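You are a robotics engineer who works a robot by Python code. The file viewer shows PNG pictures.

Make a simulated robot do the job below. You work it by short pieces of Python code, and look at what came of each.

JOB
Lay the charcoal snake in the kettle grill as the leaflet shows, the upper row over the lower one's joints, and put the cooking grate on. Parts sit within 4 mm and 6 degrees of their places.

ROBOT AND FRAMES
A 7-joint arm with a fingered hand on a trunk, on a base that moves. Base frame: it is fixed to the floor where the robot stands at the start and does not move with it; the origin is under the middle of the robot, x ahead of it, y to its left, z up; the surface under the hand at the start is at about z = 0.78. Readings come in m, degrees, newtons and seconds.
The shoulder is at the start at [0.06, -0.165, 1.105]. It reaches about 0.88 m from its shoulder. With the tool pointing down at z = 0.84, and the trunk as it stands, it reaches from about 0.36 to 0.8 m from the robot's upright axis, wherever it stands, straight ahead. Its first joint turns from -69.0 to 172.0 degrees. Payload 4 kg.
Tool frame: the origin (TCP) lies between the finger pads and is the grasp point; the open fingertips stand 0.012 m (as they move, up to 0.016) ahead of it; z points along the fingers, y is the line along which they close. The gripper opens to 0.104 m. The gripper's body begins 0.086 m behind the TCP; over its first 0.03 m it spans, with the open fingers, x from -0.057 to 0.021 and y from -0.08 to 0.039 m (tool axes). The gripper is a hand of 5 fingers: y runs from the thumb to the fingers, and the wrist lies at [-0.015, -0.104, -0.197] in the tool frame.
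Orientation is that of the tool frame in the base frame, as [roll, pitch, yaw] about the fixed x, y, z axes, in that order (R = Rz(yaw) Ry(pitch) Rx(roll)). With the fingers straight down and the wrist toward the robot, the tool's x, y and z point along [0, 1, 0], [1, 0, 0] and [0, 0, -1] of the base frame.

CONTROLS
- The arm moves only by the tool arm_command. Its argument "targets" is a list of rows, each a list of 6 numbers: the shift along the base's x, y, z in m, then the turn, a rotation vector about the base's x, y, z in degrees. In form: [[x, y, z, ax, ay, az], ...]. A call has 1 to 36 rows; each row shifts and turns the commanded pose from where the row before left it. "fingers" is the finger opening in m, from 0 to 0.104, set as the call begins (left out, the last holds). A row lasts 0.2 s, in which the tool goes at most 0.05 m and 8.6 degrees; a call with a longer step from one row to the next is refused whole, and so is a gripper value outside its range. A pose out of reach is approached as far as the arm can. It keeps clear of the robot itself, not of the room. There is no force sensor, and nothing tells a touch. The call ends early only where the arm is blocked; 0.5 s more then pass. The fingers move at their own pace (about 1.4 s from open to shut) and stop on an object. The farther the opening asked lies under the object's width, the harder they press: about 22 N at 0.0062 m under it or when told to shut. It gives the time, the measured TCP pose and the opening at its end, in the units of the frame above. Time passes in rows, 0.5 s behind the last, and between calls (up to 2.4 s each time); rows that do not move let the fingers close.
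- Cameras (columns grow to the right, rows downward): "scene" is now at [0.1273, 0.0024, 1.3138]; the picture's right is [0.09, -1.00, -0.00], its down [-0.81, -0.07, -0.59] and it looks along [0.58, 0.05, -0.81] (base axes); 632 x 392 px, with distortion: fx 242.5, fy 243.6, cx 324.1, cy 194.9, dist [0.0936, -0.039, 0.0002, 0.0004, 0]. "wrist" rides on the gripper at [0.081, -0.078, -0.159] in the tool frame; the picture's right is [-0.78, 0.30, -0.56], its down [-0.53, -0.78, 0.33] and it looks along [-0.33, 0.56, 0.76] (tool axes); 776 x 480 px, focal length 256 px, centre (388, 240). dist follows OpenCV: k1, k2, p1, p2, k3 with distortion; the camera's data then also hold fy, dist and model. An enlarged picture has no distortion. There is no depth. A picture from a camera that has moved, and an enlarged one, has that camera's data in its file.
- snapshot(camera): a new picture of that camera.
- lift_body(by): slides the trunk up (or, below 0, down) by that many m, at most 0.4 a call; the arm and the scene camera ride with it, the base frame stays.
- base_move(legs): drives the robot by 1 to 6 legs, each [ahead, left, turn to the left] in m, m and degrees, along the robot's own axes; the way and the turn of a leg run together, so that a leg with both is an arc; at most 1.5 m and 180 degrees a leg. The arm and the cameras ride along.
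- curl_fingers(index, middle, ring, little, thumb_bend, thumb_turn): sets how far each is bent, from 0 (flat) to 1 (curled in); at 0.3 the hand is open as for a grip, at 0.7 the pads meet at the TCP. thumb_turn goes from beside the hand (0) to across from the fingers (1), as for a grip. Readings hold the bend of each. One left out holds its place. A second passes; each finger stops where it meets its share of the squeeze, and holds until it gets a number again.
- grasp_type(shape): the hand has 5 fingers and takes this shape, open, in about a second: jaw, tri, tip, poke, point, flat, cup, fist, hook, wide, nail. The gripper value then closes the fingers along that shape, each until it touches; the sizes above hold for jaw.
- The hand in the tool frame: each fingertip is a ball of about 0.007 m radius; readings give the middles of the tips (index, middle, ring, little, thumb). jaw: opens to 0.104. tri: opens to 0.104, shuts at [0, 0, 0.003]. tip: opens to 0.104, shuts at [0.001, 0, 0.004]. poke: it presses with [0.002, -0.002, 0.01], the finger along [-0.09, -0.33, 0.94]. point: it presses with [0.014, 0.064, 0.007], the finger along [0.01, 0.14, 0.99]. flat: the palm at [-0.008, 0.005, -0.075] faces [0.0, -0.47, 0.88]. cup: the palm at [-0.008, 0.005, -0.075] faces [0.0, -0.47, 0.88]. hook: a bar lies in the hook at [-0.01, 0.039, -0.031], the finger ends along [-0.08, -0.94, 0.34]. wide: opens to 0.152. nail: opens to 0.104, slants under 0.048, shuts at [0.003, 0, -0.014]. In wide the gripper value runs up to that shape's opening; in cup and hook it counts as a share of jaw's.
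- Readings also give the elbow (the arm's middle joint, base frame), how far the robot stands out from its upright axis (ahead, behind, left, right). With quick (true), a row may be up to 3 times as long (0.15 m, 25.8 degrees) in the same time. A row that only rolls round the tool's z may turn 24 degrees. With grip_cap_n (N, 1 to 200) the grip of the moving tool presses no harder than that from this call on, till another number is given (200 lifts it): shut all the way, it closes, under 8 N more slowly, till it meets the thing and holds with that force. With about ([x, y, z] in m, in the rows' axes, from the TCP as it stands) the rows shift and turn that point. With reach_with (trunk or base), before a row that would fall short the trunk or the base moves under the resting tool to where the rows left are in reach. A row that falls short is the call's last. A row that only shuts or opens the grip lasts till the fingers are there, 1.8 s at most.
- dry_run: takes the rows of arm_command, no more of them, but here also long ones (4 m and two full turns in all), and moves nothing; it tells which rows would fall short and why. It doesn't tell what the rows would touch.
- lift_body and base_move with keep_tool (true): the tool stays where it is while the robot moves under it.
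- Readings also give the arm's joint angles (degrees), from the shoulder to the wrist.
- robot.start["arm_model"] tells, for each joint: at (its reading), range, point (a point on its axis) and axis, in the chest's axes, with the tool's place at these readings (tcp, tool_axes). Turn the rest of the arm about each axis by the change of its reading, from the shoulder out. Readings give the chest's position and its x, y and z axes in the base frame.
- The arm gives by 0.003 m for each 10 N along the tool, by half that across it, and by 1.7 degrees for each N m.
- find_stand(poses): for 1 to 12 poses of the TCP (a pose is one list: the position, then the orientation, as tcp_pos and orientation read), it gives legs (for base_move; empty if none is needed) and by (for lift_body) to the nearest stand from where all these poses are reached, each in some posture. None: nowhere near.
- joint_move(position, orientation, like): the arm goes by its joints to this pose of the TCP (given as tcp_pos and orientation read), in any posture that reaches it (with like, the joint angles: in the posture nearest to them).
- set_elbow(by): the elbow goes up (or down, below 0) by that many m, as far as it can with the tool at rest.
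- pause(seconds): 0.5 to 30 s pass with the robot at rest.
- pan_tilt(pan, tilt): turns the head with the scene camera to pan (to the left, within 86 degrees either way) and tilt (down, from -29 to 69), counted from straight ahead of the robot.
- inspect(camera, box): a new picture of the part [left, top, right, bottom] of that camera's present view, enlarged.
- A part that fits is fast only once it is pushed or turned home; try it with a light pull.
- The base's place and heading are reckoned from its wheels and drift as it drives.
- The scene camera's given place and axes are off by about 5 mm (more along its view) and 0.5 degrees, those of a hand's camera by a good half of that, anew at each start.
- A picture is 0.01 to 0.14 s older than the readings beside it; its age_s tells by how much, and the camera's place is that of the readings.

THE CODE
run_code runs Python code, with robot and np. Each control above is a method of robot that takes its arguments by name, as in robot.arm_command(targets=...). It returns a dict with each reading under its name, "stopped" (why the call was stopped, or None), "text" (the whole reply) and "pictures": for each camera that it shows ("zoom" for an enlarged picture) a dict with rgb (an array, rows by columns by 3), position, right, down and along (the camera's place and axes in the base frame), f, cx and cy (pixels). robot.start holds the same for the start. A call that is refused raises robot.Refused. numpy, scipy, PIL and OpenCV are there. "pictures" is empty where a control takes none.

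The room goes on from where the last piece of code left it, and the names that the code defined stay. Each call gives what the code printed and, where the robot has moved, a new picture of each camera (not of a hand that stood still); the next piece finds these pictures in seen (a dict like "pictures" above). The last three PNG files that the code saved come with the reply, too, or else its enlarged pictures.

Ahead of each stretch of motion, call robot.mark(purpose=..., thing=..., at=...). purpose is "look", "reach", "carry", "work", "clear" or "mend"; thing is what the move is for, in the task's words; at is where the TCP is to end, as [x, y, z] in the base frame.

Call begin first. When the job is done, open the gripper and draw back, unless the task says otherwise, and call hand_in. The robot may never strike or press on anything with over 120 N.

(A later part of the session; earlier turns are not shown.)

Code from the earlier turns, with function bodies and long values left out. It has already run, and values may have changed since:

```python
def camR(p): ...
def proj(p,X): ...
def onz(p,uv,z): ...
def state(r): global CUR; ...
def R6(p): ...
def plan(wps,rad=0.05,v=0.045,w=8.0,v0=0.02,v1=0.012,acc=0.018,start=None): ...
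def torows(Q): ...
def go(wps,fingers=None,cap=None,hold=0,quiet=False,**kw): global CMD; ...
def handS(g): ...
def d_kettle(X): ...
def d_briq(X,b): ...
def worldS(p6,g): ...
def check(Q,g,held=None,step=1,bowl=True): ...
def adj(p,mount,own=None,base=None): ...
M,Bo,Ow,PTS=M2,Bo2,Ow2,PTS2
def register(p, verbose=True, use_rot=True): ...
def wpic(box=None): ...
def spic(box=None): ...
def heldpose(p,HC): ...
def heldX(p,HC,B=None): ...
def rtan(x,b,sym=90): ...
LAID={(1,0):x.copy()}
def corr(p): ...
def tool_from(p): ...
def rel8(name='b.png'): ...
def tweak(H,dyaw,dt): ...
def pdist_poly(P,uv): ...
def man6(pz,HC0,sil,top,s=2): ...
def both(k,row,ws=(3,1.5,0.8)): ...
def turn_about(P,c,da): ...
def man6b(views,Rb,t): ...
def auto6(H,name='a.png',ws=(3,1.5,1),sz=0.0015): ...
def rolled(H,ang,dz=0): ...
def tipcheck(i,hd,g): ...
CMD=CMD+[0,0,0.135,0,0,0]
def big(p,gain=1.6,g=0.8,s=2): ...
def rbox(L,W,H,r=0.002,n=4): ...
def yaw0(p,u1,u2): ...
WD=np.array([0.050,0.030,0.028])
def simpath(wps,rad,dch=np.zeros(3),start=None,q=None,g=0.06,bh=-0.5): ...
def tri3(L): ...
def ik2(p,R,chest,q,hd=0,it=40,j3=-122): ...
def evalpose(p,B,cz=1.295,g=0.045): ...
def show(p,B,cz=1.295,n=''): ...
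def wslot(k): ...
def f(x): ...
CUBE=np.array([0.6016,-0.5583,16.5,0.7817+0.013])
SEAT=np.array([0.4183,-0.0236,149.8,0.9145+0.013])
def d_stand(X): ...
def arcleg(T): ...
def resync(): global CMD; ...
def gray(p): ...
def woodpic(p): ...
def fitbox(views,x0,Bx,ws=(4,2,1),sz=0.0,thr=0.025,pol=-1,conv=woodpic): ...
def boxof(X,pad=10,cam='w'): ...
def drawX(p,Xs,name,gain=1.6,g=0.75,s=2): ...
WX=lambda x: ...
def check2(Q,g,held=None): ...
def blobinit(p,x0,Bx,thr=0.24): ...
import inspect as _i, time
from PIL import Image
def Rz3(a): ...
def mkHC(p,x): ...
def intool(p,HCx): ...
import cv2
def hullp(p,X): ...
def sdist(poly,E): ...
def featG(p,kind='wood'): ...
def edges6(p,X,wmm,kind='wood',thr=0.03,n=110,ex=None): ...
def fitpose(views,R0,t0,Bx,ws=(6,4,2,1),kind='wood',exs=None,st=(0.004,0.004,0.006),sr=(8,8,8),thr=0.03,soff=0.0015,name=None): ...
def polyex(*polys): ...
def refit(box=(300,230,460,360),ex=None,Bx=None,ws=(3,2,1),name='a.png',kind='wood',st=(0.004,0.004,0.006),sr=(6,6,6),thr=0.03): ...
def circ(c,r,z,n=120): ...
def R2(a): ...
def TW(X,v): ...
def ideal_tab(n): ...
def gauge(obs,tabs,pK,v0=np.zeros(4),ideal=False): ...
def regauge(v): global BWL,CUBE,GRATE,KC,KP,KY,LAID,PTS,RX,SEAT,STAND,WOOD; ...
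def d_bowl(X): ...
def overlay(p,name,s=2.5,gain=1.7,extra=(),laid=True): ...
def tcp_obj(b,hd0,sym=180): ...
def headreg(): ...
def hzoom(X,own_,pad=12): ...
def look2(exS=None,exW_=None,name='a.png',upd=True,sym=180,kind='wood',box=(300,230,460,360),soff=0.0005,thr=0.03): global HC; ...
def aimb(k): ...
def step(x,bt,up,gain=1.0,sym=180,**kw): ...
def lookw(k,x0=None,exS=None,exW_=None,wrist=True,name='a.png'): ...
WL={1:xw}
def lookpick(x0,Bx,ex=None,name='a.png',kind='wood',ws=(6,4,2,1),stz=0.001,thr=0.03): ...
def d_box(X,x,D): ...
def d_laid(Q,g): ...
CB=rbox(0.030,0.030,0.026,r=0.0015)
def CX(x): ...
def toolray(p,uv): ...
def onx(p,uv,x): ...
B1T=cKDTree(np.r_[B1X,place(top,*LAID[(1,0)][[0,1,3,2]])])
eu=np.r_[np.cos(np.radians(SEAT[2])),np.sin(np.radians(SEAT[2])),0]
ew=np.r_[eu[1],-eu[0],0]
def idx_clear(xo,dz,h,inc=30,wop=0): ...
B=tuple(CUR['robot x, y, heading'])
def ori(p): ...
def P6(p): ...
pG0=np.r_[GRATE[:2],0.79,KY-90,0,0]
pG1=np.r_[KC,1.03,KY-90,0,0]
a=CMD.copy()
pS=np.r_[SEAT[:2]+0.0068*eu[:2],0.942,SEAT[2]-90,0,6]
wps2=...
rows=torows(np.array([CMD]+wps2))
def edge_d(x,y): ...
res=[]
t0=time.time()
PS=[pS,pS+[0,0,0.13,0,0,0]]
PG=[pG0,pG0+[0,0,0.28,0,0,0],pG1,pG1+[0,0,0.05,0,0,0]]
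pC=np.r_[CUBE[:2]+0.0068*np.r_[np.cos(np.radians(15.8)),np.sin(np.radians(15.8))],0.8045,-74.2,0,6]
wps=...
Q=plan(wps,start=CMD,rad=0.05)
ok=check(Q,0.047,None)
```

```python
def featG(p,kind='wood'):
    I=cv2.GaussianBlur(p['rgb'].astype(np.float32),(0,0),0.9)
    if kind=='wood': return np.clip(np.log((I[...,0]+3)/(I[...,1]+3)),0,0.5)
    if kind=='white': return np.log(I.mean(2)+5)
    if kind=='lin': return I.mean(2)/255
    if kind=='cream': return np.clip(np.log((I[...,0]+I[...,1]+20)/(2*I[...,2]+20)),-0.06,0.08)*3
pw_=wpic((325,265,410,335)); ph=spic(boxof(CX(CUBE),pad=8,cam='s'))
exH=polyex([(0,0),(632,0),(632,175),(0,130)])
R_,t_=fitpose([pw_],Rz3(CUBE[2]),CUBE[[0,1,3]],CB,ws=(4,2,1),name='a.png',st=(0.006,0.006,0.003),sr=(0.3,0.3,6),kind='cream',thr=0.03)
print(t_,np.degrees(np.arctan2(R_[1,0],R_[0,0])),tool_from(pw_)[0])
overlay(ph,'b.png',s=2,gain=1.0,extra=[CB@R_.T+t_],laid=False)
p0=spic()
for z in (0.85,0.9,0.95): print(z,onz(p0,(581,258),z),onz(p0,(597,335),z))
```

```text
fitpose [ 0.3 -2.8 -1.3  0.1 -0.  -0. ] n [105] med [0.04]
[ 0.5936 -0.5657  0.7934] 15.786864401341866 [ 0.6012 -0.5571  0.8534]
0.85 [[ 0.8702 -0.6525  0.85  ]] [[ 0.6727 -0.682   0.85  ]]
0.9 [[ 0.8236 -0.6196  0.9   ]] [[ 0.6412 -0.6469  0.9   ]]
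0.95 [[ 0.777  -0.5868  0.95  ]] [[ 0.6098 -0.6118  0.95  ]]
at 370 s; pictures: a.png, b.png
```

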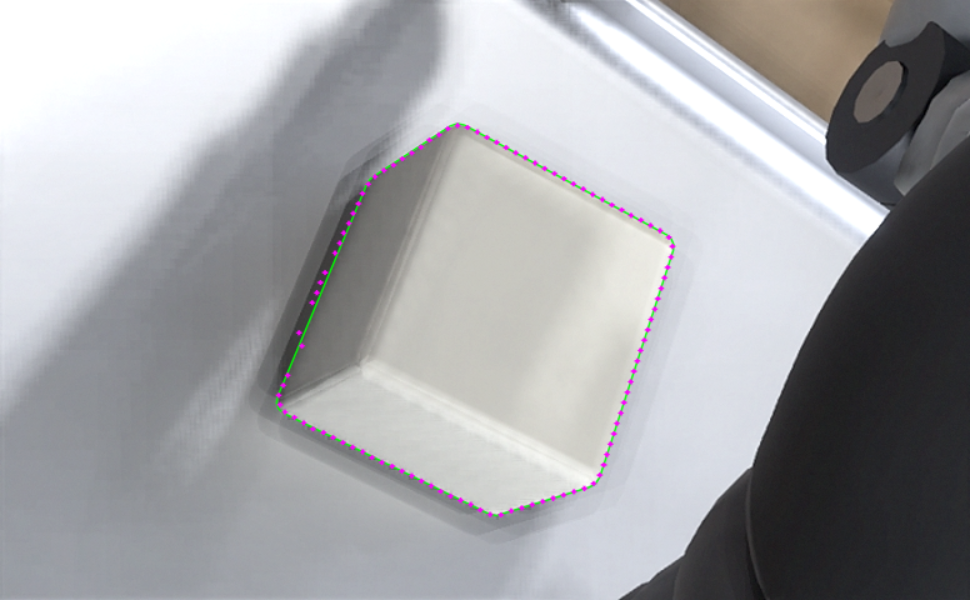

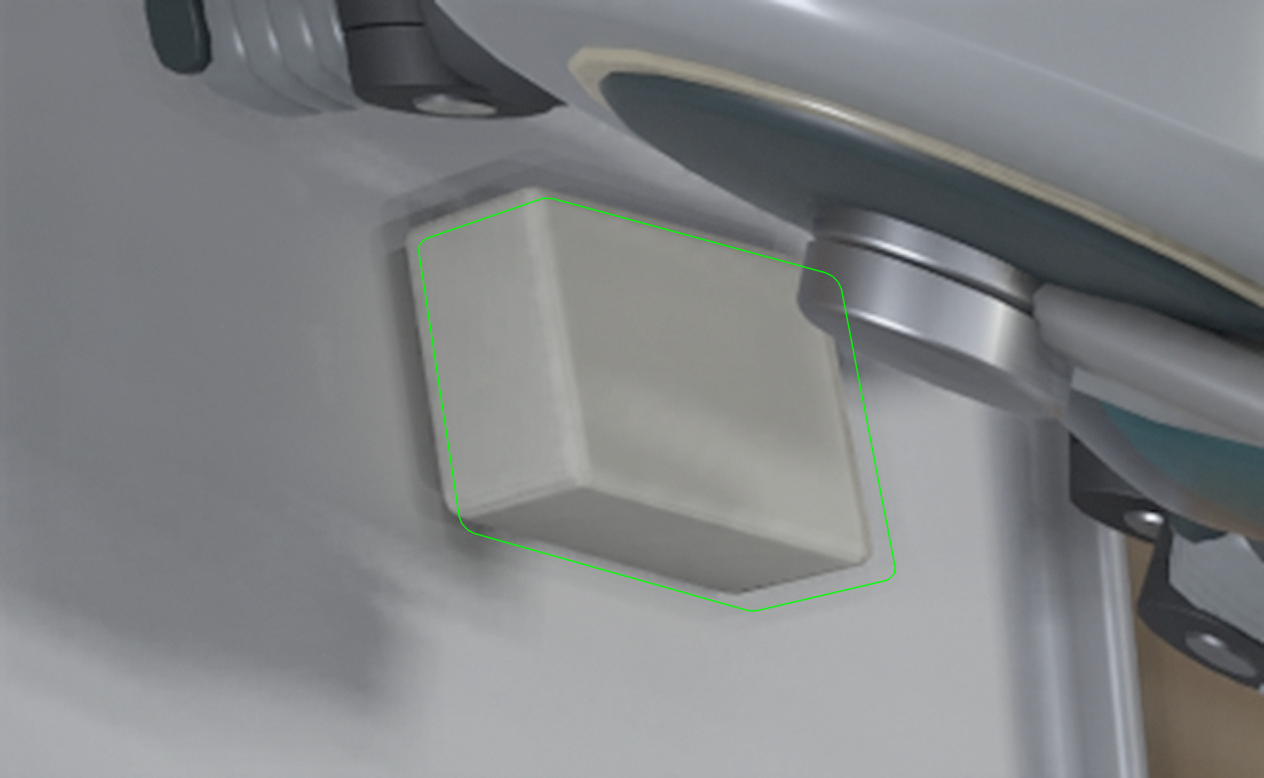

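```python
pwf=wpic()
def ray(p,uv):
    X=np.ravel(onz(p,uv,0.0)); d=X-p['position']; return d/np.linalg.norm(d)
n1=np.cross(ray(pwf,(270,32)),ray(pwf,(455,190)))
for uv in ((581,258),(590,300),(597,335)):
    d=ray(p0,uv); s=((pwf['position']-p0['position'])@n1)/(d@n1); print(np.round(p0['position']+s*d,3))
xC=np.r_[t_[:2],15.8,t_[2]]
tool=tool_from(pw_)[0]
goal=np.r_[xC[:2]+0.0068*np.r_[np.cos(np.radians(15.8)),np.sin(np.radians(15.8))],xC[3]+0.013-0.0065+0.003]
t=CMD.copy(); t[:3]+=goal-tool; print(goal,t)
```

```text
Traceback (most recent call last):
  File "code6", line 22, in onz
    d=ray(p,uv); o=np.array(p['position']); return o+d*((z-o[2])/d[:,2])[:,None]
  File "code221", line 3, in ray
    X=np.ravel(onz(p,uv,0.0)); d=X-p['position']; return d/np.linalg.norm(d)
               ~~~^^^^^^^^^^
  File "code6", line 22, in onz
    d=ray(p,uv); o=np.array(p['position']); return o+d*((z-o[2])/d[:,2])[:,None]
  File "code221", line 3, in ray
    X=np.ravel(onz(p,uv,0.0)); d=X-p['position']; return d/np.linalg.norm(d)
               ~~~^^^^^^^^^^
RecursionError: maximum recursion depth exceeded
at 370 s; pictures: none, as the robot has not moved
```

```python
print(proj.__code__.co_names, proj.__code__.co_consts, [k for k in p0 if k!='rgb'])
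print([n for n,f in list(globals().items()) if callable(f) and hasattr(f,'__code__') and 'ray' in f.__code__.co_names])
def ray(p,uv):
    uv=np.atleast_2d(np.asarray(uv,float))
    fx=p['f']; fy=p.get('fy',fx) or fx
    if p.get('dist') is not None and np.any(p['dist']):
        K=np.array([[fx,0,p['cx']],[0,fy,p['cy']],[0,0,1.]])
        xy=cv2.undistortPointsIter(uv[:,None,:],K,np.array(p['dist'],float),None,None,(cv2.TERM_CRITERIA_COUNT,60,0))[:,0]
    else: xy=(uv-[p['cx'],p['cy']])/[fx,fy]
    d=np.c_[xy,np.ones(len(xy))]@camR(p); return d/np.linalg.norm(d,axis=1)[:,None]
for p_ in (p0,pwf,pw_,ph):
    u=np.array([[581,258.],[20,30]]); print(proj(p_,p_['position']+0.5*ray(p_,u))-u)
n1=np.cross(ray(pwf,(270,32))[0],ray(pwf,(455,190))[0])
for uv in ((581,258),(590,300),(597,335)):
    d=ray(p0,uv)[0]; s=((pwf['position']-p0['position'])@n1)/(d@n1); print(np.round(p0['position']+s*d,3))
xC=np.r_[t_[:2],15.8,t_[2]]
tool=tool_from(pw_)[0]
goal=np.r_[xC[:2]+0.0068*np.r_[np.cos(np.radians(15.8)),np.sin(np.radians(15.8))],xC[3]+0.013-0.0065+0.003]
t=CMD.copy(); t[:3]+=goal-tool; print(goal,t)
```

```text
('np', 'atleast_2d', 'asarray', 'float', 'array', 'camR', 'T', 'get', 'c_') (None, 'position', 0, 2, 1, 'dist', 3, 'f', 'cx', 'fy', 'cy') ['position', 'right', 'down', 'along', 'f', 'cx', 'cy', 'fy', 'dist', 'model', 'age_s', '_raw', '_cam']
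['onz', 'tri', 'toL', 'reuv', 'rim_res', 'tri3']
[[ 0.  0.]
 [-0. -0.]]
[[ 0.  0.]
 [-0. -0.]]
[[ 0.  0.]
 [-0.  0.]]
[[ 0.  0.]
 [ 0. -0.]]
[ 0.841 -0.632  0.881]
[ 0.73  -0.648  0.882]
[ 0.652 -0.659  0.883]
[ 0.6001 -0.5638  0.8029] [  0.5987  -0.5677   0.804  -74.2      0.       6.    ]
at 370 s; pictures: none, as the robot has not moved
```

```python
print(np.round(headreg()[1]*1e3,2))
r=go([t],fingers=0.046,v=0.015,v0=0.01,v1=0.01)
print(CUR['fingertips'],CUR['bend'])
BODY=CB; HALFH=0.013
exC=polyex([(250,370),(300,318),(400,325),(440,320),(450,290),(465,260),(510,210),(560,160),(776,100),(776,480),(250,480)])
p=wpic((330,235,440,335))
im=p['rgb']; 
R_,t_=fitpose([p],Rz3(xC[2]),xC[[0,1,3]],CB,ws=(3,2,1),name='a.png',st=(0.006,0.006,0.002),sr=(0.3,0.3,6),kind='cream',thr=0.03)
HC=(camR(p)@R_,camR(p)@(t_-p['position'])); a_,Ro=intool(p,HC); print(a_*1e3,np.round(Ro,3),t_)
```

```text
[-0.13 -0.11  0.01  0.08 -0.6  -0.02]
at [  0.5999  -0.5668   0.8024 -74.2397   0.398    5.7001] err mm [ 1.2  0.9 -1.6] [-0.   0.4 -0.3] gap 0.0479 q [73.7, 85.3, -137.6, 114.9, -148.9, 72.1, -6.9] elb [0.5112, -0.6478, 1.2647] t 371.3
[[-0.0001, 0.0304, 0.0037], [-0.0093, -0.0028, -0.0471], [-0.0249, -0.0075, -0.0546], [-0.0361, -0.0075, -0.0618], [-0.0004, -0.0322, 0.0034]] [0.51, 0.93, 0.95, 0.96, 0.53, 1.0]
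fitpose [-0.3 -1.3 -1.3 -0.  -0.  -0.6] n [100] med [0.09]
[-7.6238 -0.4972 10.5648] [[ 0.995  0.01   0.096]
 [ 0.01  -1.     0.006]
 [ 0.096 -0.005 -0.995]] [ 0.5933 -0.567   0.7921]
at 371 s; pictures: scene, wrist, a.png
```

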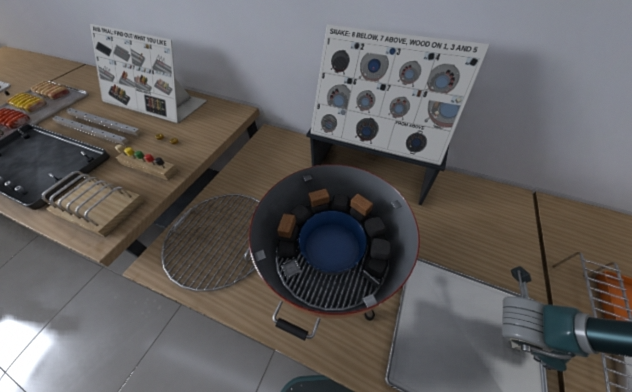

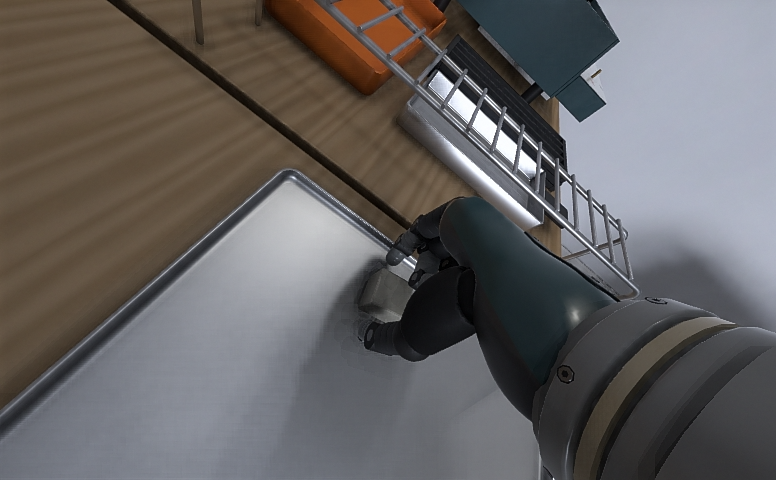

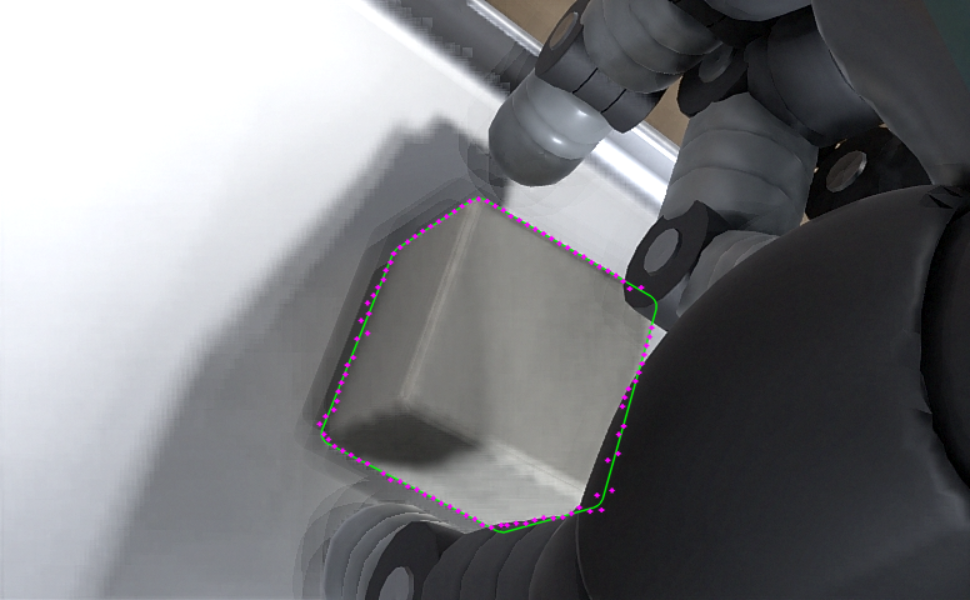

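```python
r=state(robot.arm_command(targets=[[0]*6]*3,fingers=0.016,grip_cap_n=8))
print(CUR['finger_gap'],CUR['fingertips'],CUR['bend'],CUR['clock'])
CBOX=(330,235,440,335)
exC=polyex([(270,480),(270,370),(300,345),(340,345),(400,385),(460,385),(470,330),(490,290),(495,215),(520,150),(776,100),(776,480)])
Hn=refit(box=CBOX,ex=exC,kind='cream',sr=(1,1,4),st=(0.004,0.004,0.002))
```

```text
0.0262 [[0.0, 0.019, 0.0037], [-0.0085, -0.0032, -0.055], [-0.0245, -0.0062, -0.0635], [-0.036, -0.0066, -0.0682], [-0.0002, -0.0207, 0.0024]] [0.6, 0.98, 1.0, 1.0, 0.6, 1.0] 372.8
fitpose [ 0.8 -1.7  1.1  0.5 -0.7 -2.3] n [53] med [0.12]
in tool [-7.2  1.4  9.5] x axis [0.995 0.049 0.083] z axis [ 0.082  0.01  -0.997]
at 373 s; pictures: scene, wrist, a.png
```

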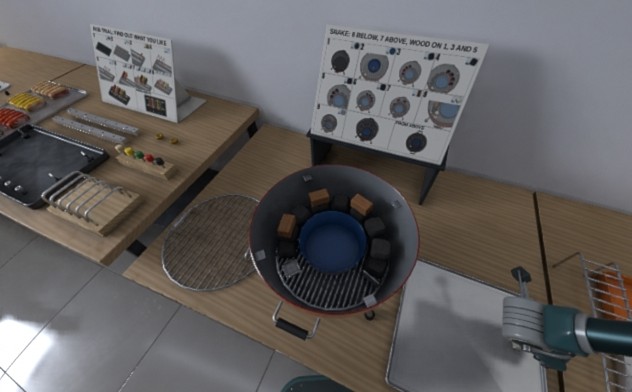

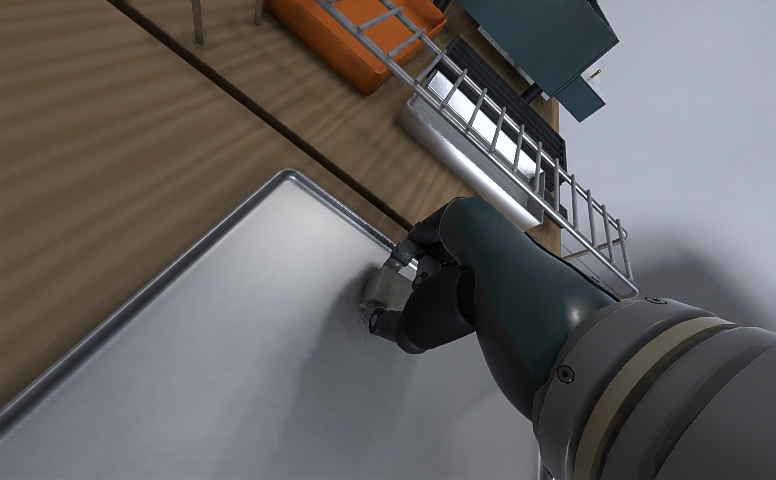

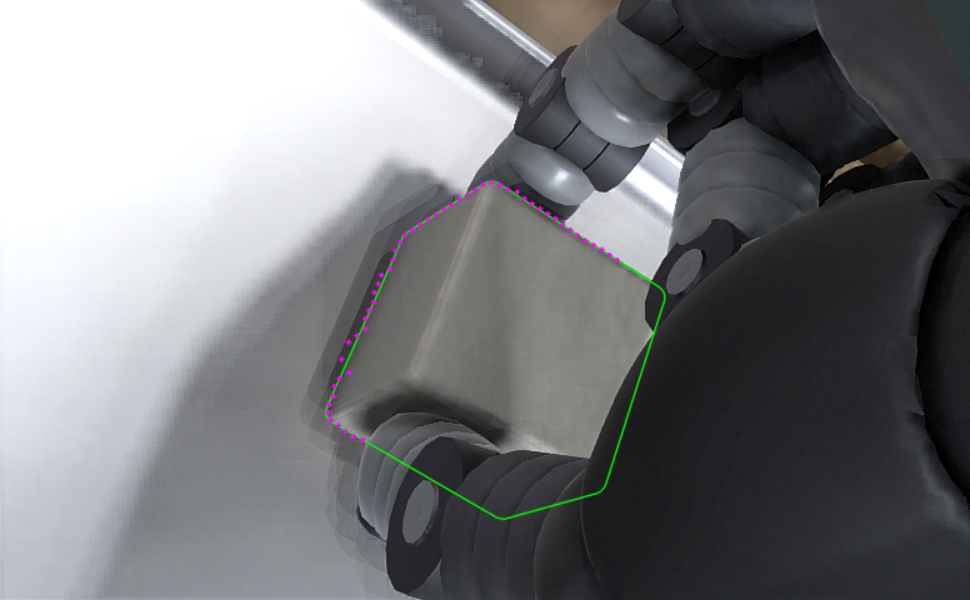

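```python
HC=Hn
robot.mark(purpose='carry',thing='white lighter cube into its seat',at=[0.410,-0.023,0.941])
r=go([CMD+[0,0.002,0.035,0,0,0]],v=0.02,v0=0.005,v1=0.015)
print(CUR['finger_gap'],CUR['fingertips'])
Hn=refit(box=CBOX,ex=exC,kind='cream',sr=(4,4,4),st=(0.003,0.003,0.003),ws=(4,2,1))
```

```text
at [  0.6008  -0.5653   0.836  -74.239    0.3981   5.6001] err mm [ 2.1  0.4 -3. ] [-0.   0.4 -0.4] gap 0.0265 q [76.4, 91.8, -134.0, 120.0, -148.3, 76.6, -13.4] elb [0.4795, -0.6725, 1.2782] t 374.0
0.0265 [[0.0014, 0.0194, 0.0037], [-0.0095, -0.0027, -0.0594], [-0.0254, -0.0041, -0.0659], [-0.0369, -0.0048, -0.0693], [-0.0002, -0.0207, 0.0024]]
fitpose [-0.5 -0.6 -0.7  1.5  0.3  2.2] n [53] med [0.05]
in tool [-8.   1.8 10.1] x axis [0.997 0.012 0.081] z axis [ 0.081  0.038 -0.996]
at 374 s; pictures: scene, wrist, a.png
```

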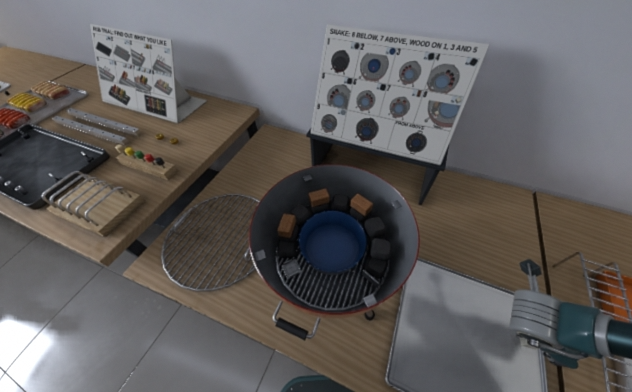

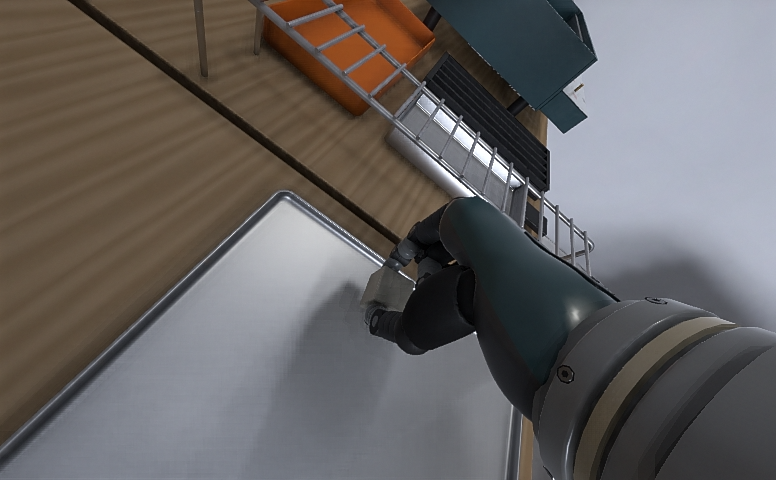

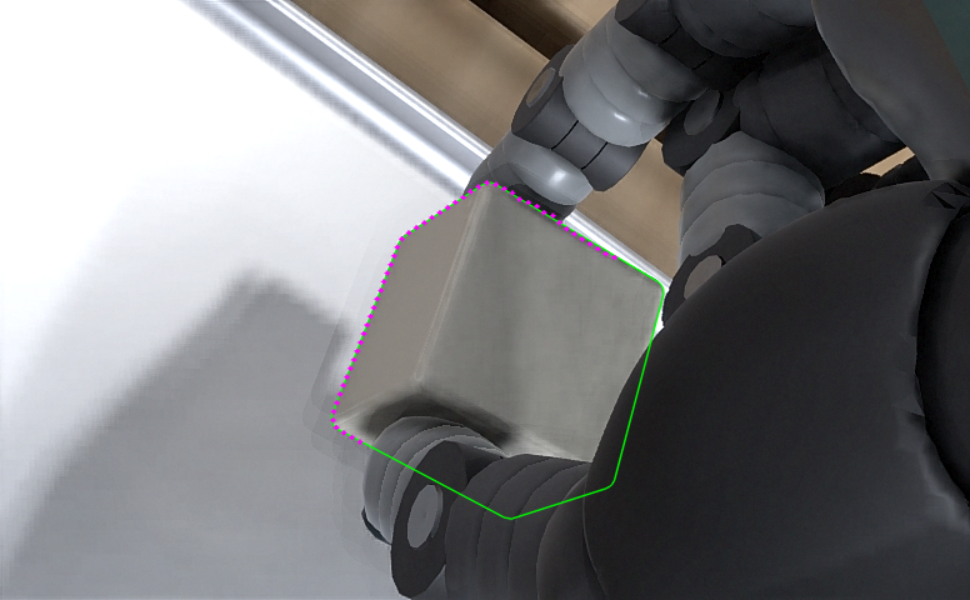

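```python
HC=Hn
p=wpic(CBOX); s_=p['rgb'].shape[0]/600
print(p['rgb'].shape)
mD=onx(p,(705*s_,275*s_),-0.001); mP=onx(p,(707*s_,105*s_),-0.001); iD=onx(p,(541*s_,86*s_),0.0105)
print(mD*1e3,mP*1e3,iD*1e3)
_handS_tri=handS
def chain(P,r,n=4):
    out=[]
    for i in range(len(P)-1):
        for s in np.linspace(0,1,n): out.append(np.r_[np.array(P[i])*(1-s)+np.array(P[i+1])*s,r[i]*(1-s)+r[i+1]*s])
    return np.array(out)
def handS_tip(g):
    S=np.array(_handS_tri(g)).copy()
    idx=S[:15]; idx[:,0]=np.interp(idx[:,2],[-0.078,0.004],[0.009,0.001]); idx[:5,3]=np.linspace(0.007,0.008,5)
    mid=chain([(-0.0095,-0.003,-0.057),(-0.0095,mD[1],mD[2]),(-0.0095,mP[1],mP[2]),(-0.01,0.024,-0.078)],[0.007,0.0085,0.01,0.014],5)
    return np.r_[idx,mid,S[30:]]
handS=handS_tip
a_,Ro=intool(p,HC); 
# take the depth bias out with the thumb's known distance to the face
o_=tool_from(p); cam=o_[1].T@(p['position']-o_[0]); d_=(a_-cam)/np.linalg.norm(a_-cam); s=(0.0013-a_[1])/d_[1]; print('depth corr',s)
HC=(HC[0],HC[1]*(1+s/np.linalg.norm(HC[1]))); a_,Ro=intool(p,HC); print(a_*1e3)
def tcp_obj6(b,hd0,sym=90,tilt=0,roll=0):
    p=wpic(); a_,Ro=intool(p,HC)
    xa=R6(np.r_[0,0,0,0,tilt,roll])@Ro[:,0]; y0=np.degrees(np.arctan2(xa[1],xa[0]))
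    hd=b[2]-y0; hd=hd0+((hd-hd0+sym/2)%sym-sym/2); Rt=R6(np.r_[0,0,0,hd,tilt,roll])
    print('object up',np.round(np.degrees((Rt@Ro[:,2])[:2]),1))
    return np.r_[np.r_[b[0],b[1],b[3]]-Rt@a_,hd,tilt,roll]
b=SEAT.copy(); pT=tcp_obj6(b,59,roll=5.5); print(pT)
heldT=CB[::5]@Ro.T+a_
for dz in (0,0.004,0.02,0.04):
    pp=pT+[0,0,dz,0,0,0]; X,r_=worldS(pp,0.028)
    print(dz,'kettle %.1f bowl %.1f B1 %.1f U1 %.1f wood %.1f cube-B1 %.1f'%tuple(1e3*np.array([(d_kettle(X)-r_).min(),(d_bowl(X)-r_).min(),(B1T.query(X)[0]-r_).min(),(d_briq(X,LAID[(1,1)])-r_).min(),(d_box(X,WL[1],WD)-r_).min(),B1T.query(pp[:3]+heldT@R6(pp).T)[0].min()])))
```

```text
(480, 776, 3)
[ -1.      -2.5533 -40.9581] [ -1.      22.7096 -32.7521] [ 10.5     25.7652 -12.5024]
depth corr -0.0012548731576060863
[-7.4069  1.3     9.0681]
object up [1.8 1.4]
[ 0.41   -0.0239  0.9372 59.8238  0.      5.5   ]
0 kettle 19.1 bowl 3.8 B1 1.7 U1 18.5 wood 10.8 cube-B1 9.9
0.004 kettle 19.4 bowl 6.7 B1 3.7 U1 19.6 wood 11.7 cube-B1 8.8
0.02 kettle 21.8 bowl 20.8 B1 12.4 U1 25.2 wood 15.5 cube-B1 8.7
0.04 kettle 25.4 bowl 35.7 B1 28.1 U1 32.7 wood 18.1 cube-B1 19.1
at 374 s; pictures: 1118_zoom.png
```

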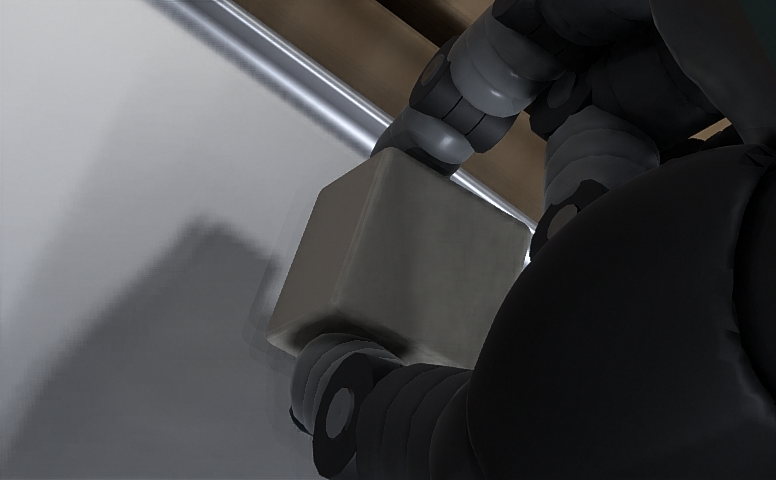

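```python
for tl in (-2,2): print(tl,tcp_obj6(b,59,tilt=tl,roll=5.5))
best=min([(tl,rl) for tl in np.arange(-3,3.1,0.5) for rl in np.arange(3,8,0.5)],key=lambda v:np.linalg.norm((R6(np.r_[0,0,0,59,v[0]+0.4,v[1]-0.3])@Ro[:,2])[:2])); print(best)
pT=tcp_obj6(b,59,tilt=best[0],roll=best[1]); print(pT)
heldT=CB@Ro.T+a_
hov=pT+[0,0,0.036,0,0,0]
wps=[np.r_[0.612,-0.548,0.875,-71,0,6],np.r_[0.66,-0.46,0.98,-56,0,6],np.r_[0.65,-0.27,1.105,-28,0,6],np.r_[0.535,0.0,1.09,20,-1,5.5],np.r_[0.43,-0.015,1.06,53,pT[4],pT[5]],hov+[0.001,-0.001,0.025,0,0,0],hov]
Q=plan(wps,start=CMD,rad=0.05,v=0.04,v1=0.012); ok=check(Q,0.028,heldT); d_laid(Q,0.028)
print(min(d_box(p_[:3]+heldT@R6(p_).T,WL[k],WD).min() for p_ in Q for k in WL))
```

```text
object up [2.8 3.2]
-2 [ 0.4102 -0.0236  0.9373 59.8528 -2.      5.5   ]
object up [ 0.8 -0.3]
2 [ 0.4099 -0.0242  0.9372 59.794   2.      5.5   ]
(np.float64(2.0), np.float64(5.0))
object up [ 0.4 -0. ]
[ 0.4098 -0.0242  0.9371 59.8114  2.      5.    ]
rows 26 ik 0 hand 24 arm 88 held 31 bowl 35 | every row is in reach | q [  84.   27. -112.  133. -152.   72.  -82.]
   laid wood 19 briq 25
0.02338193050853478
at 374 s; pictures: scene, wrist
```

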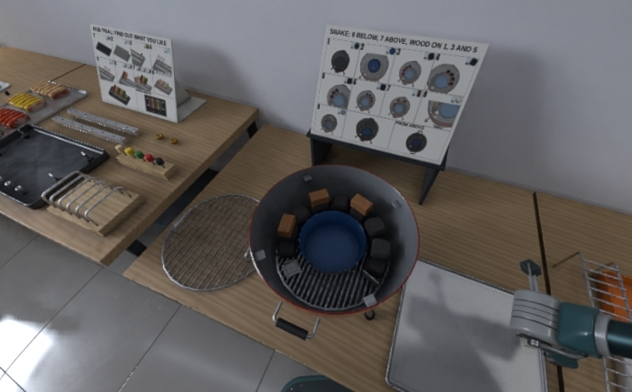

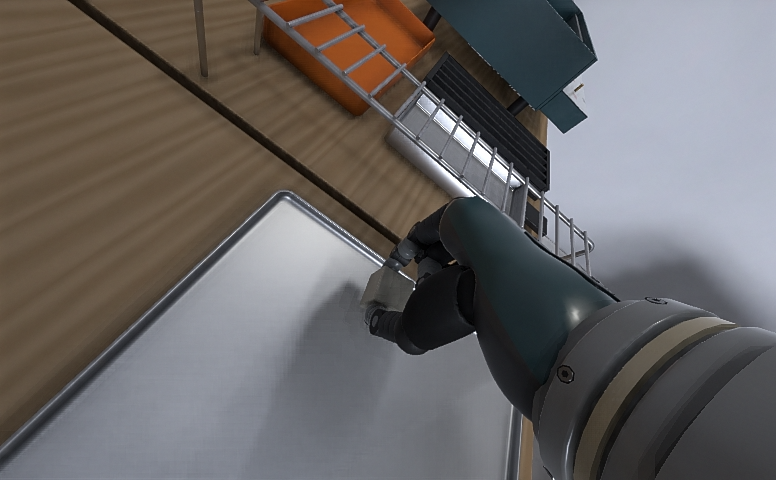

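```python
w1=wps[:4]+[np.r_[0.425,-0.018,1.06,55,pT[4],pT[5]],pT+[0.002,-0.001,0.085,0,0,0]]
Q=plan(w1,start=CMD,rad=0.05,v=0.04,v1=0.015); ok=check(Q,0.028,heldT)
if ok:
    r=go(w1,rad=0.05,v=0.04,v1=0.015)
    print(CUR['finger_gap'],CUR['fingertips'],CUR['chest position'])
    Hn=refit(box=CBOX,ex=exC,kind='white',sr=(4,4,4),st=(0.001,0.001,0.001),ws=(3,2,1),thr=0.1)
```

```text
rows 25 ik 0 hand 29 arm 131 held 31 bowl 60 | every row is in reach | q [  90.   28. -108.  137. -143.   73.  -83.]
at [ 0.4096 -0.0244  1.0222 59.8032  2.3919  4.7041] err mm [-2.2  0.8  0.1] [-0.   0.4 -0.3] gap 0.0253 q [87.4, 26.9, -108.8, 136.2, -147.0, 74.6, -82.6] elb [0.622, -0.3269, 1.2866] t 379.5
0.0253 [[0.0014, 0.0194, 0.0037], [-0.0095, -0.0027, -0.0594], [-0.0254, -0.0041, -0.0659], [-0.0369, -0.0048, -0.0693], [-0.0002, -0.0207, 0.0024]] [0.1511, -0.2882, 1.3053]
fitpose [-0.8  0.3 -0.4  1.6 -0.8 -0.6] n [53] med [0.03]
in tool [-6.7  1.1  9.6] x axis [0.997 0.023 0.079] z axis [ 0.079  0.007 -0.997]
at 379 s; pictures: scene, wrist, a.png
```

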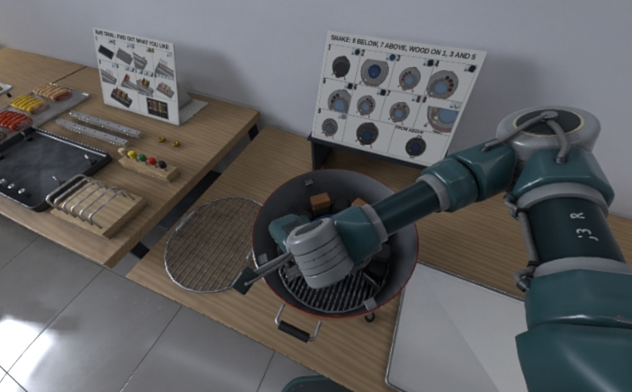

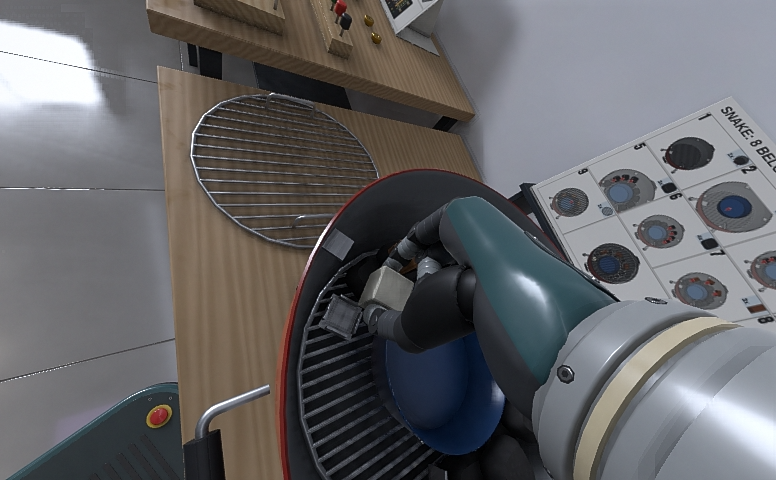

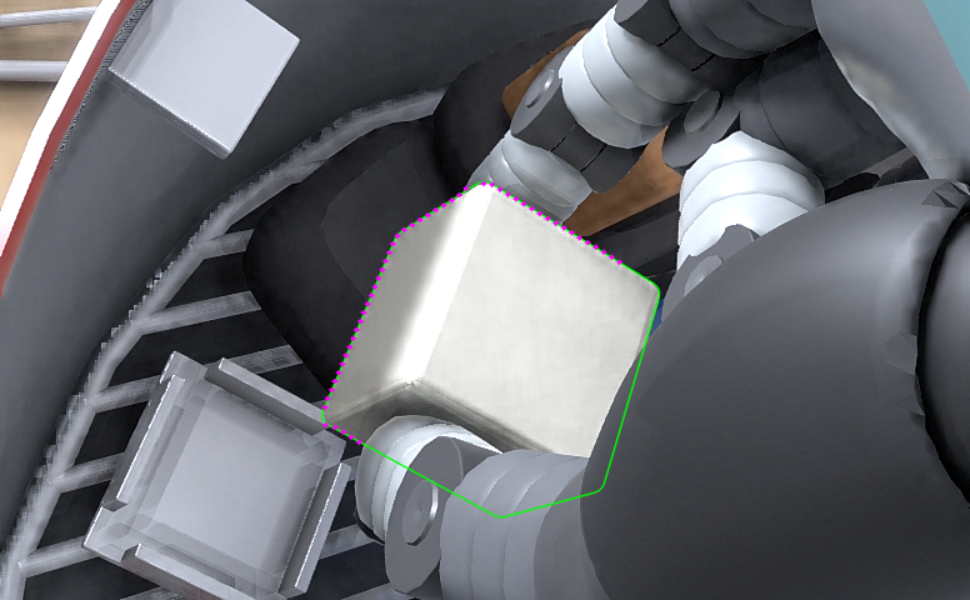

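```python
HC=Hn
def seatlines(x,hi=0.0167,th=0.002,hl=0.012,z0=0.9145,zt=0.9225):
    L=[]
    for a in (0,90,180,270):
        Rr=Rz3(x[2]+a); P_=lambda u,w,z: Rr@np.r_[u,w,0]+np.r_[x[:2],z]
        top=[P_(hi,-hl,zt),P_(hi,hl,zt),P_(hi+th,hl,zt),P_(hi+th,-hl,zt),P_(hi,-hl,zt)]
        L.append(np.array(top)); L.append(np.array([P_(hi+th,-hi-th,z0),P_(hi+th,hi+th,z0)]))
    return L
def drawL(p,L,name,s=2,gain=1.6,hulls=()):
    im=np.clip(255*(p['rgb']/255.*gain)**0.75,0,255).astype(np.uint8); im=cv2.resize(im,None,fx=s,fy=s,interpolation=cv2.INTER_CUBIC)
    for X in L: cv2.polylines(im,[np.round(((proj(p,X)+.5)*s-.5)*16).astype(np.int32)],False,(255,0,255),1,cv2.LINE_AA,4)
    for X in hulls: cv2.polylines(im,[np.round(((hullp(p,X)+.5)*s-.5)*16).astype(np.int32)],True,(0,255,0),1,cv2.LINE_AA,4)
    Image.fromarray(im).save(name)
q,own=register(wpic((240,140,600,480)))
pzs=adj(wpic((305,280,385,350)),M['w'],own)
drawL(pzs,seatlines(SEAT),'a.png')
overlay(q,'b.png',s=2,extra=[heldX(q,HC,CB)])
x,Rb,t=heldpose(q,HC); print(rtan(x,SEAT),np.degrees(Rb[:2,2]))
```

```text
reg [-0.1 -0.6 -0.1] [-0.03 -0.03 -0.02] 80 |     .  -0.1   0.0  -0.0   0.1   0.1   0.0  -0.1   0.0   0.1     .     .     .     .     .     .     .     .
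radial -0.7, along snake 0.4, yaw -0.7, z 84.5 [-0.9286 -1.7549]
at 379 s; pictures: a.png, b.png
```

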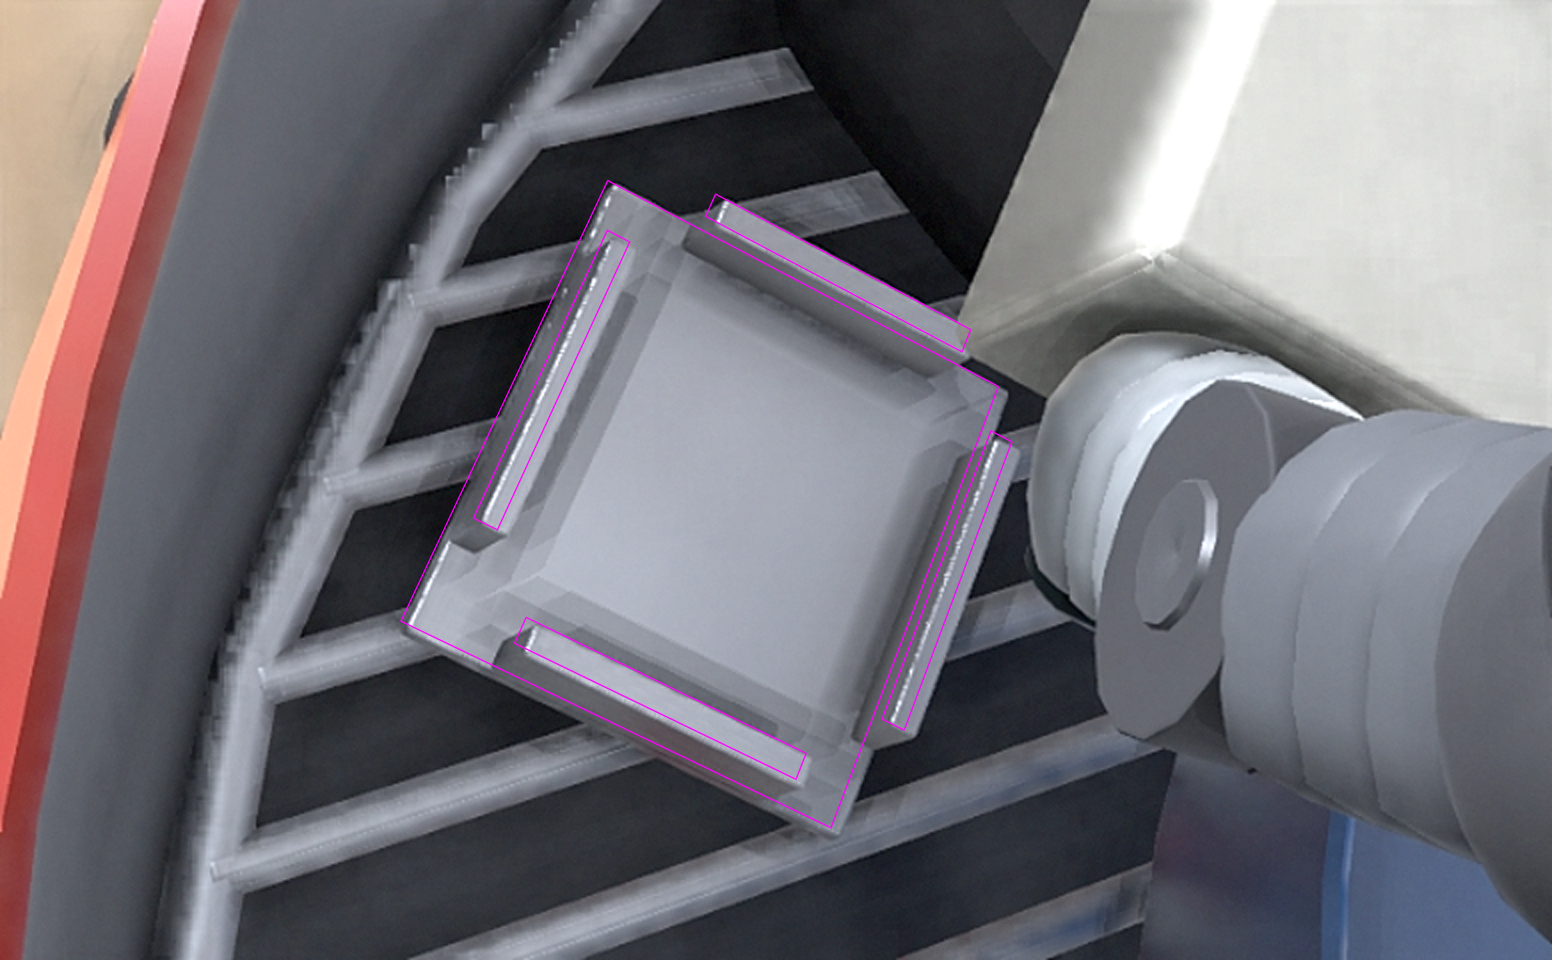

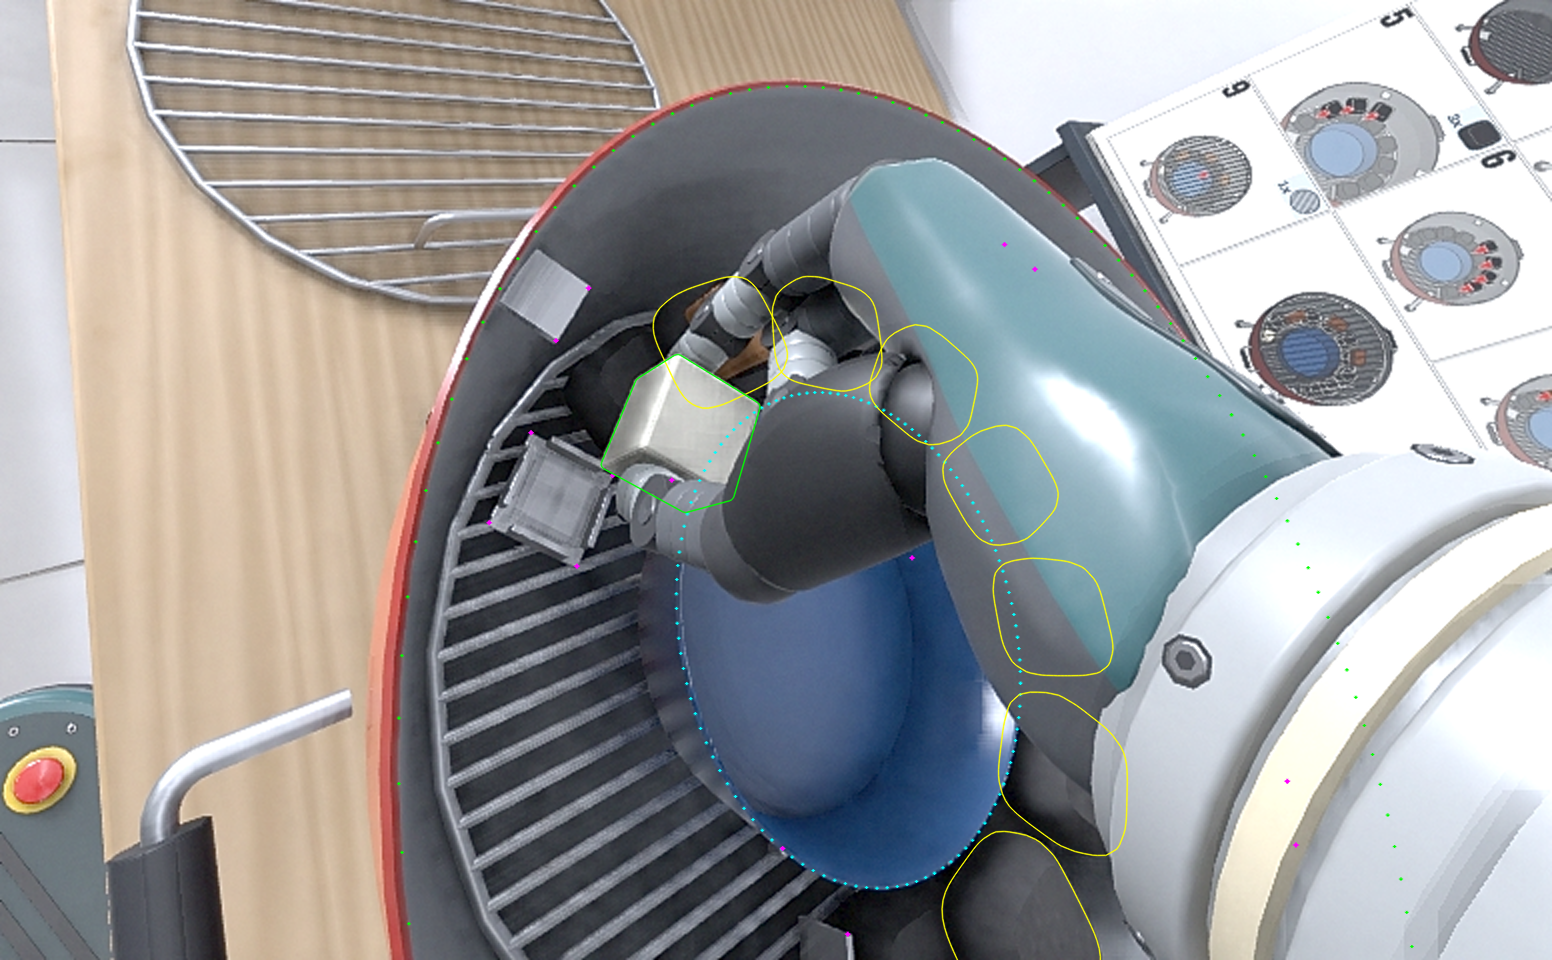

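```python
SEAT[:2]+=-0.00045*eu[:2]-0.0003*ew[:2]; b=SEAT.copy()
def lookc(name='a.png',fit=True):
    global HC
    if fit: HC=refit(box=CBOX,ex=exC,kind='white',sr=(2,2,3),st=(0.0007,0.0007,0.0007),ws=(2,1),thr=0.1,name=None)
    q,own=register(wpic((240,140,600,480)),verbose=False); pz_=adj(wpic((335,250,435,345)),M['w'],own)
    x,Rb,t=heldpose(pz_,HC); x[:2]=(t-0.013*Rb[:,2])[:2]
    print(rtan(x,b),'lean u,w',np.round(np.degrees([Rb[:,2]@eu,Rb[:,2]@ew]),1),'reg',np.round(own[:3]*1e3,1))
    drawL(pz_,seatlines(SEAT),name,hulls=[heldX(pz_,HC,CB)]); return x
x=lookc()
d=x-b; t=CMD.copy(); t[:2]-=0.7*d[:2]; t[2]-=d[3]-0.015; t[3]+=0.5; t[4]=1.0
Q=plan([t],start=CMD,v=0.025,v1=0.008); ok=check(Q,0.028,heldT); d_laid(Q,0.028)
if ok:
    r=go([t],v=0.025,v1=0.008)
    x=lookc()
```

```text
fitpose [-0.   0.  -0.   0.  -0.1 -0. ] n [53] med [0.03]
in tool [-6.6  1.1  9.6] x axis [0.997 0.023 0.08 ] z axis [ 0.079  0.006 -0.997]
radial -0.2, along snake 1.2, yaw -0.7, z 84.5 lean u,w [-0.1 -2.1] reg [-0.1 -0.6 -0.1]
rows 4 ik 0 hand 22 arm 72 held 29 bowl 16 | every row is in reach | q [  77.   28. -113.  130. -157.   70.  -85.]
   laid wood 16 briq 10
at [ 0.4106 -0.0242  0.9485 60.3556  1.7942  4.6023] err mm [-0.6  1.6 -4.1] [ 0.   0.8 -0.4] gap 0.025 q [79.0, 26.2, -115.0, 130.0, -158.4, 70.6, -82.1] elb [0.6158, -0.3276, 1.2357] t 380.7
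fitpose [-0.6 -0.   0.1 -1.1  1.7 -0.2] n [50] med [0.09]
in tool [-6.1  0.8  9.5] x axis [0.998 0.027 0.064] z axis [ 0.063  0.038 -0.997]
radial -0.0, along snake 1.1, yaw -0.3, z 12.8 lean u,w [-0.9  0.5] reg [-1.2 -0.4  0.9]
at 381 s; pictures: scene, wrist, a.png
```

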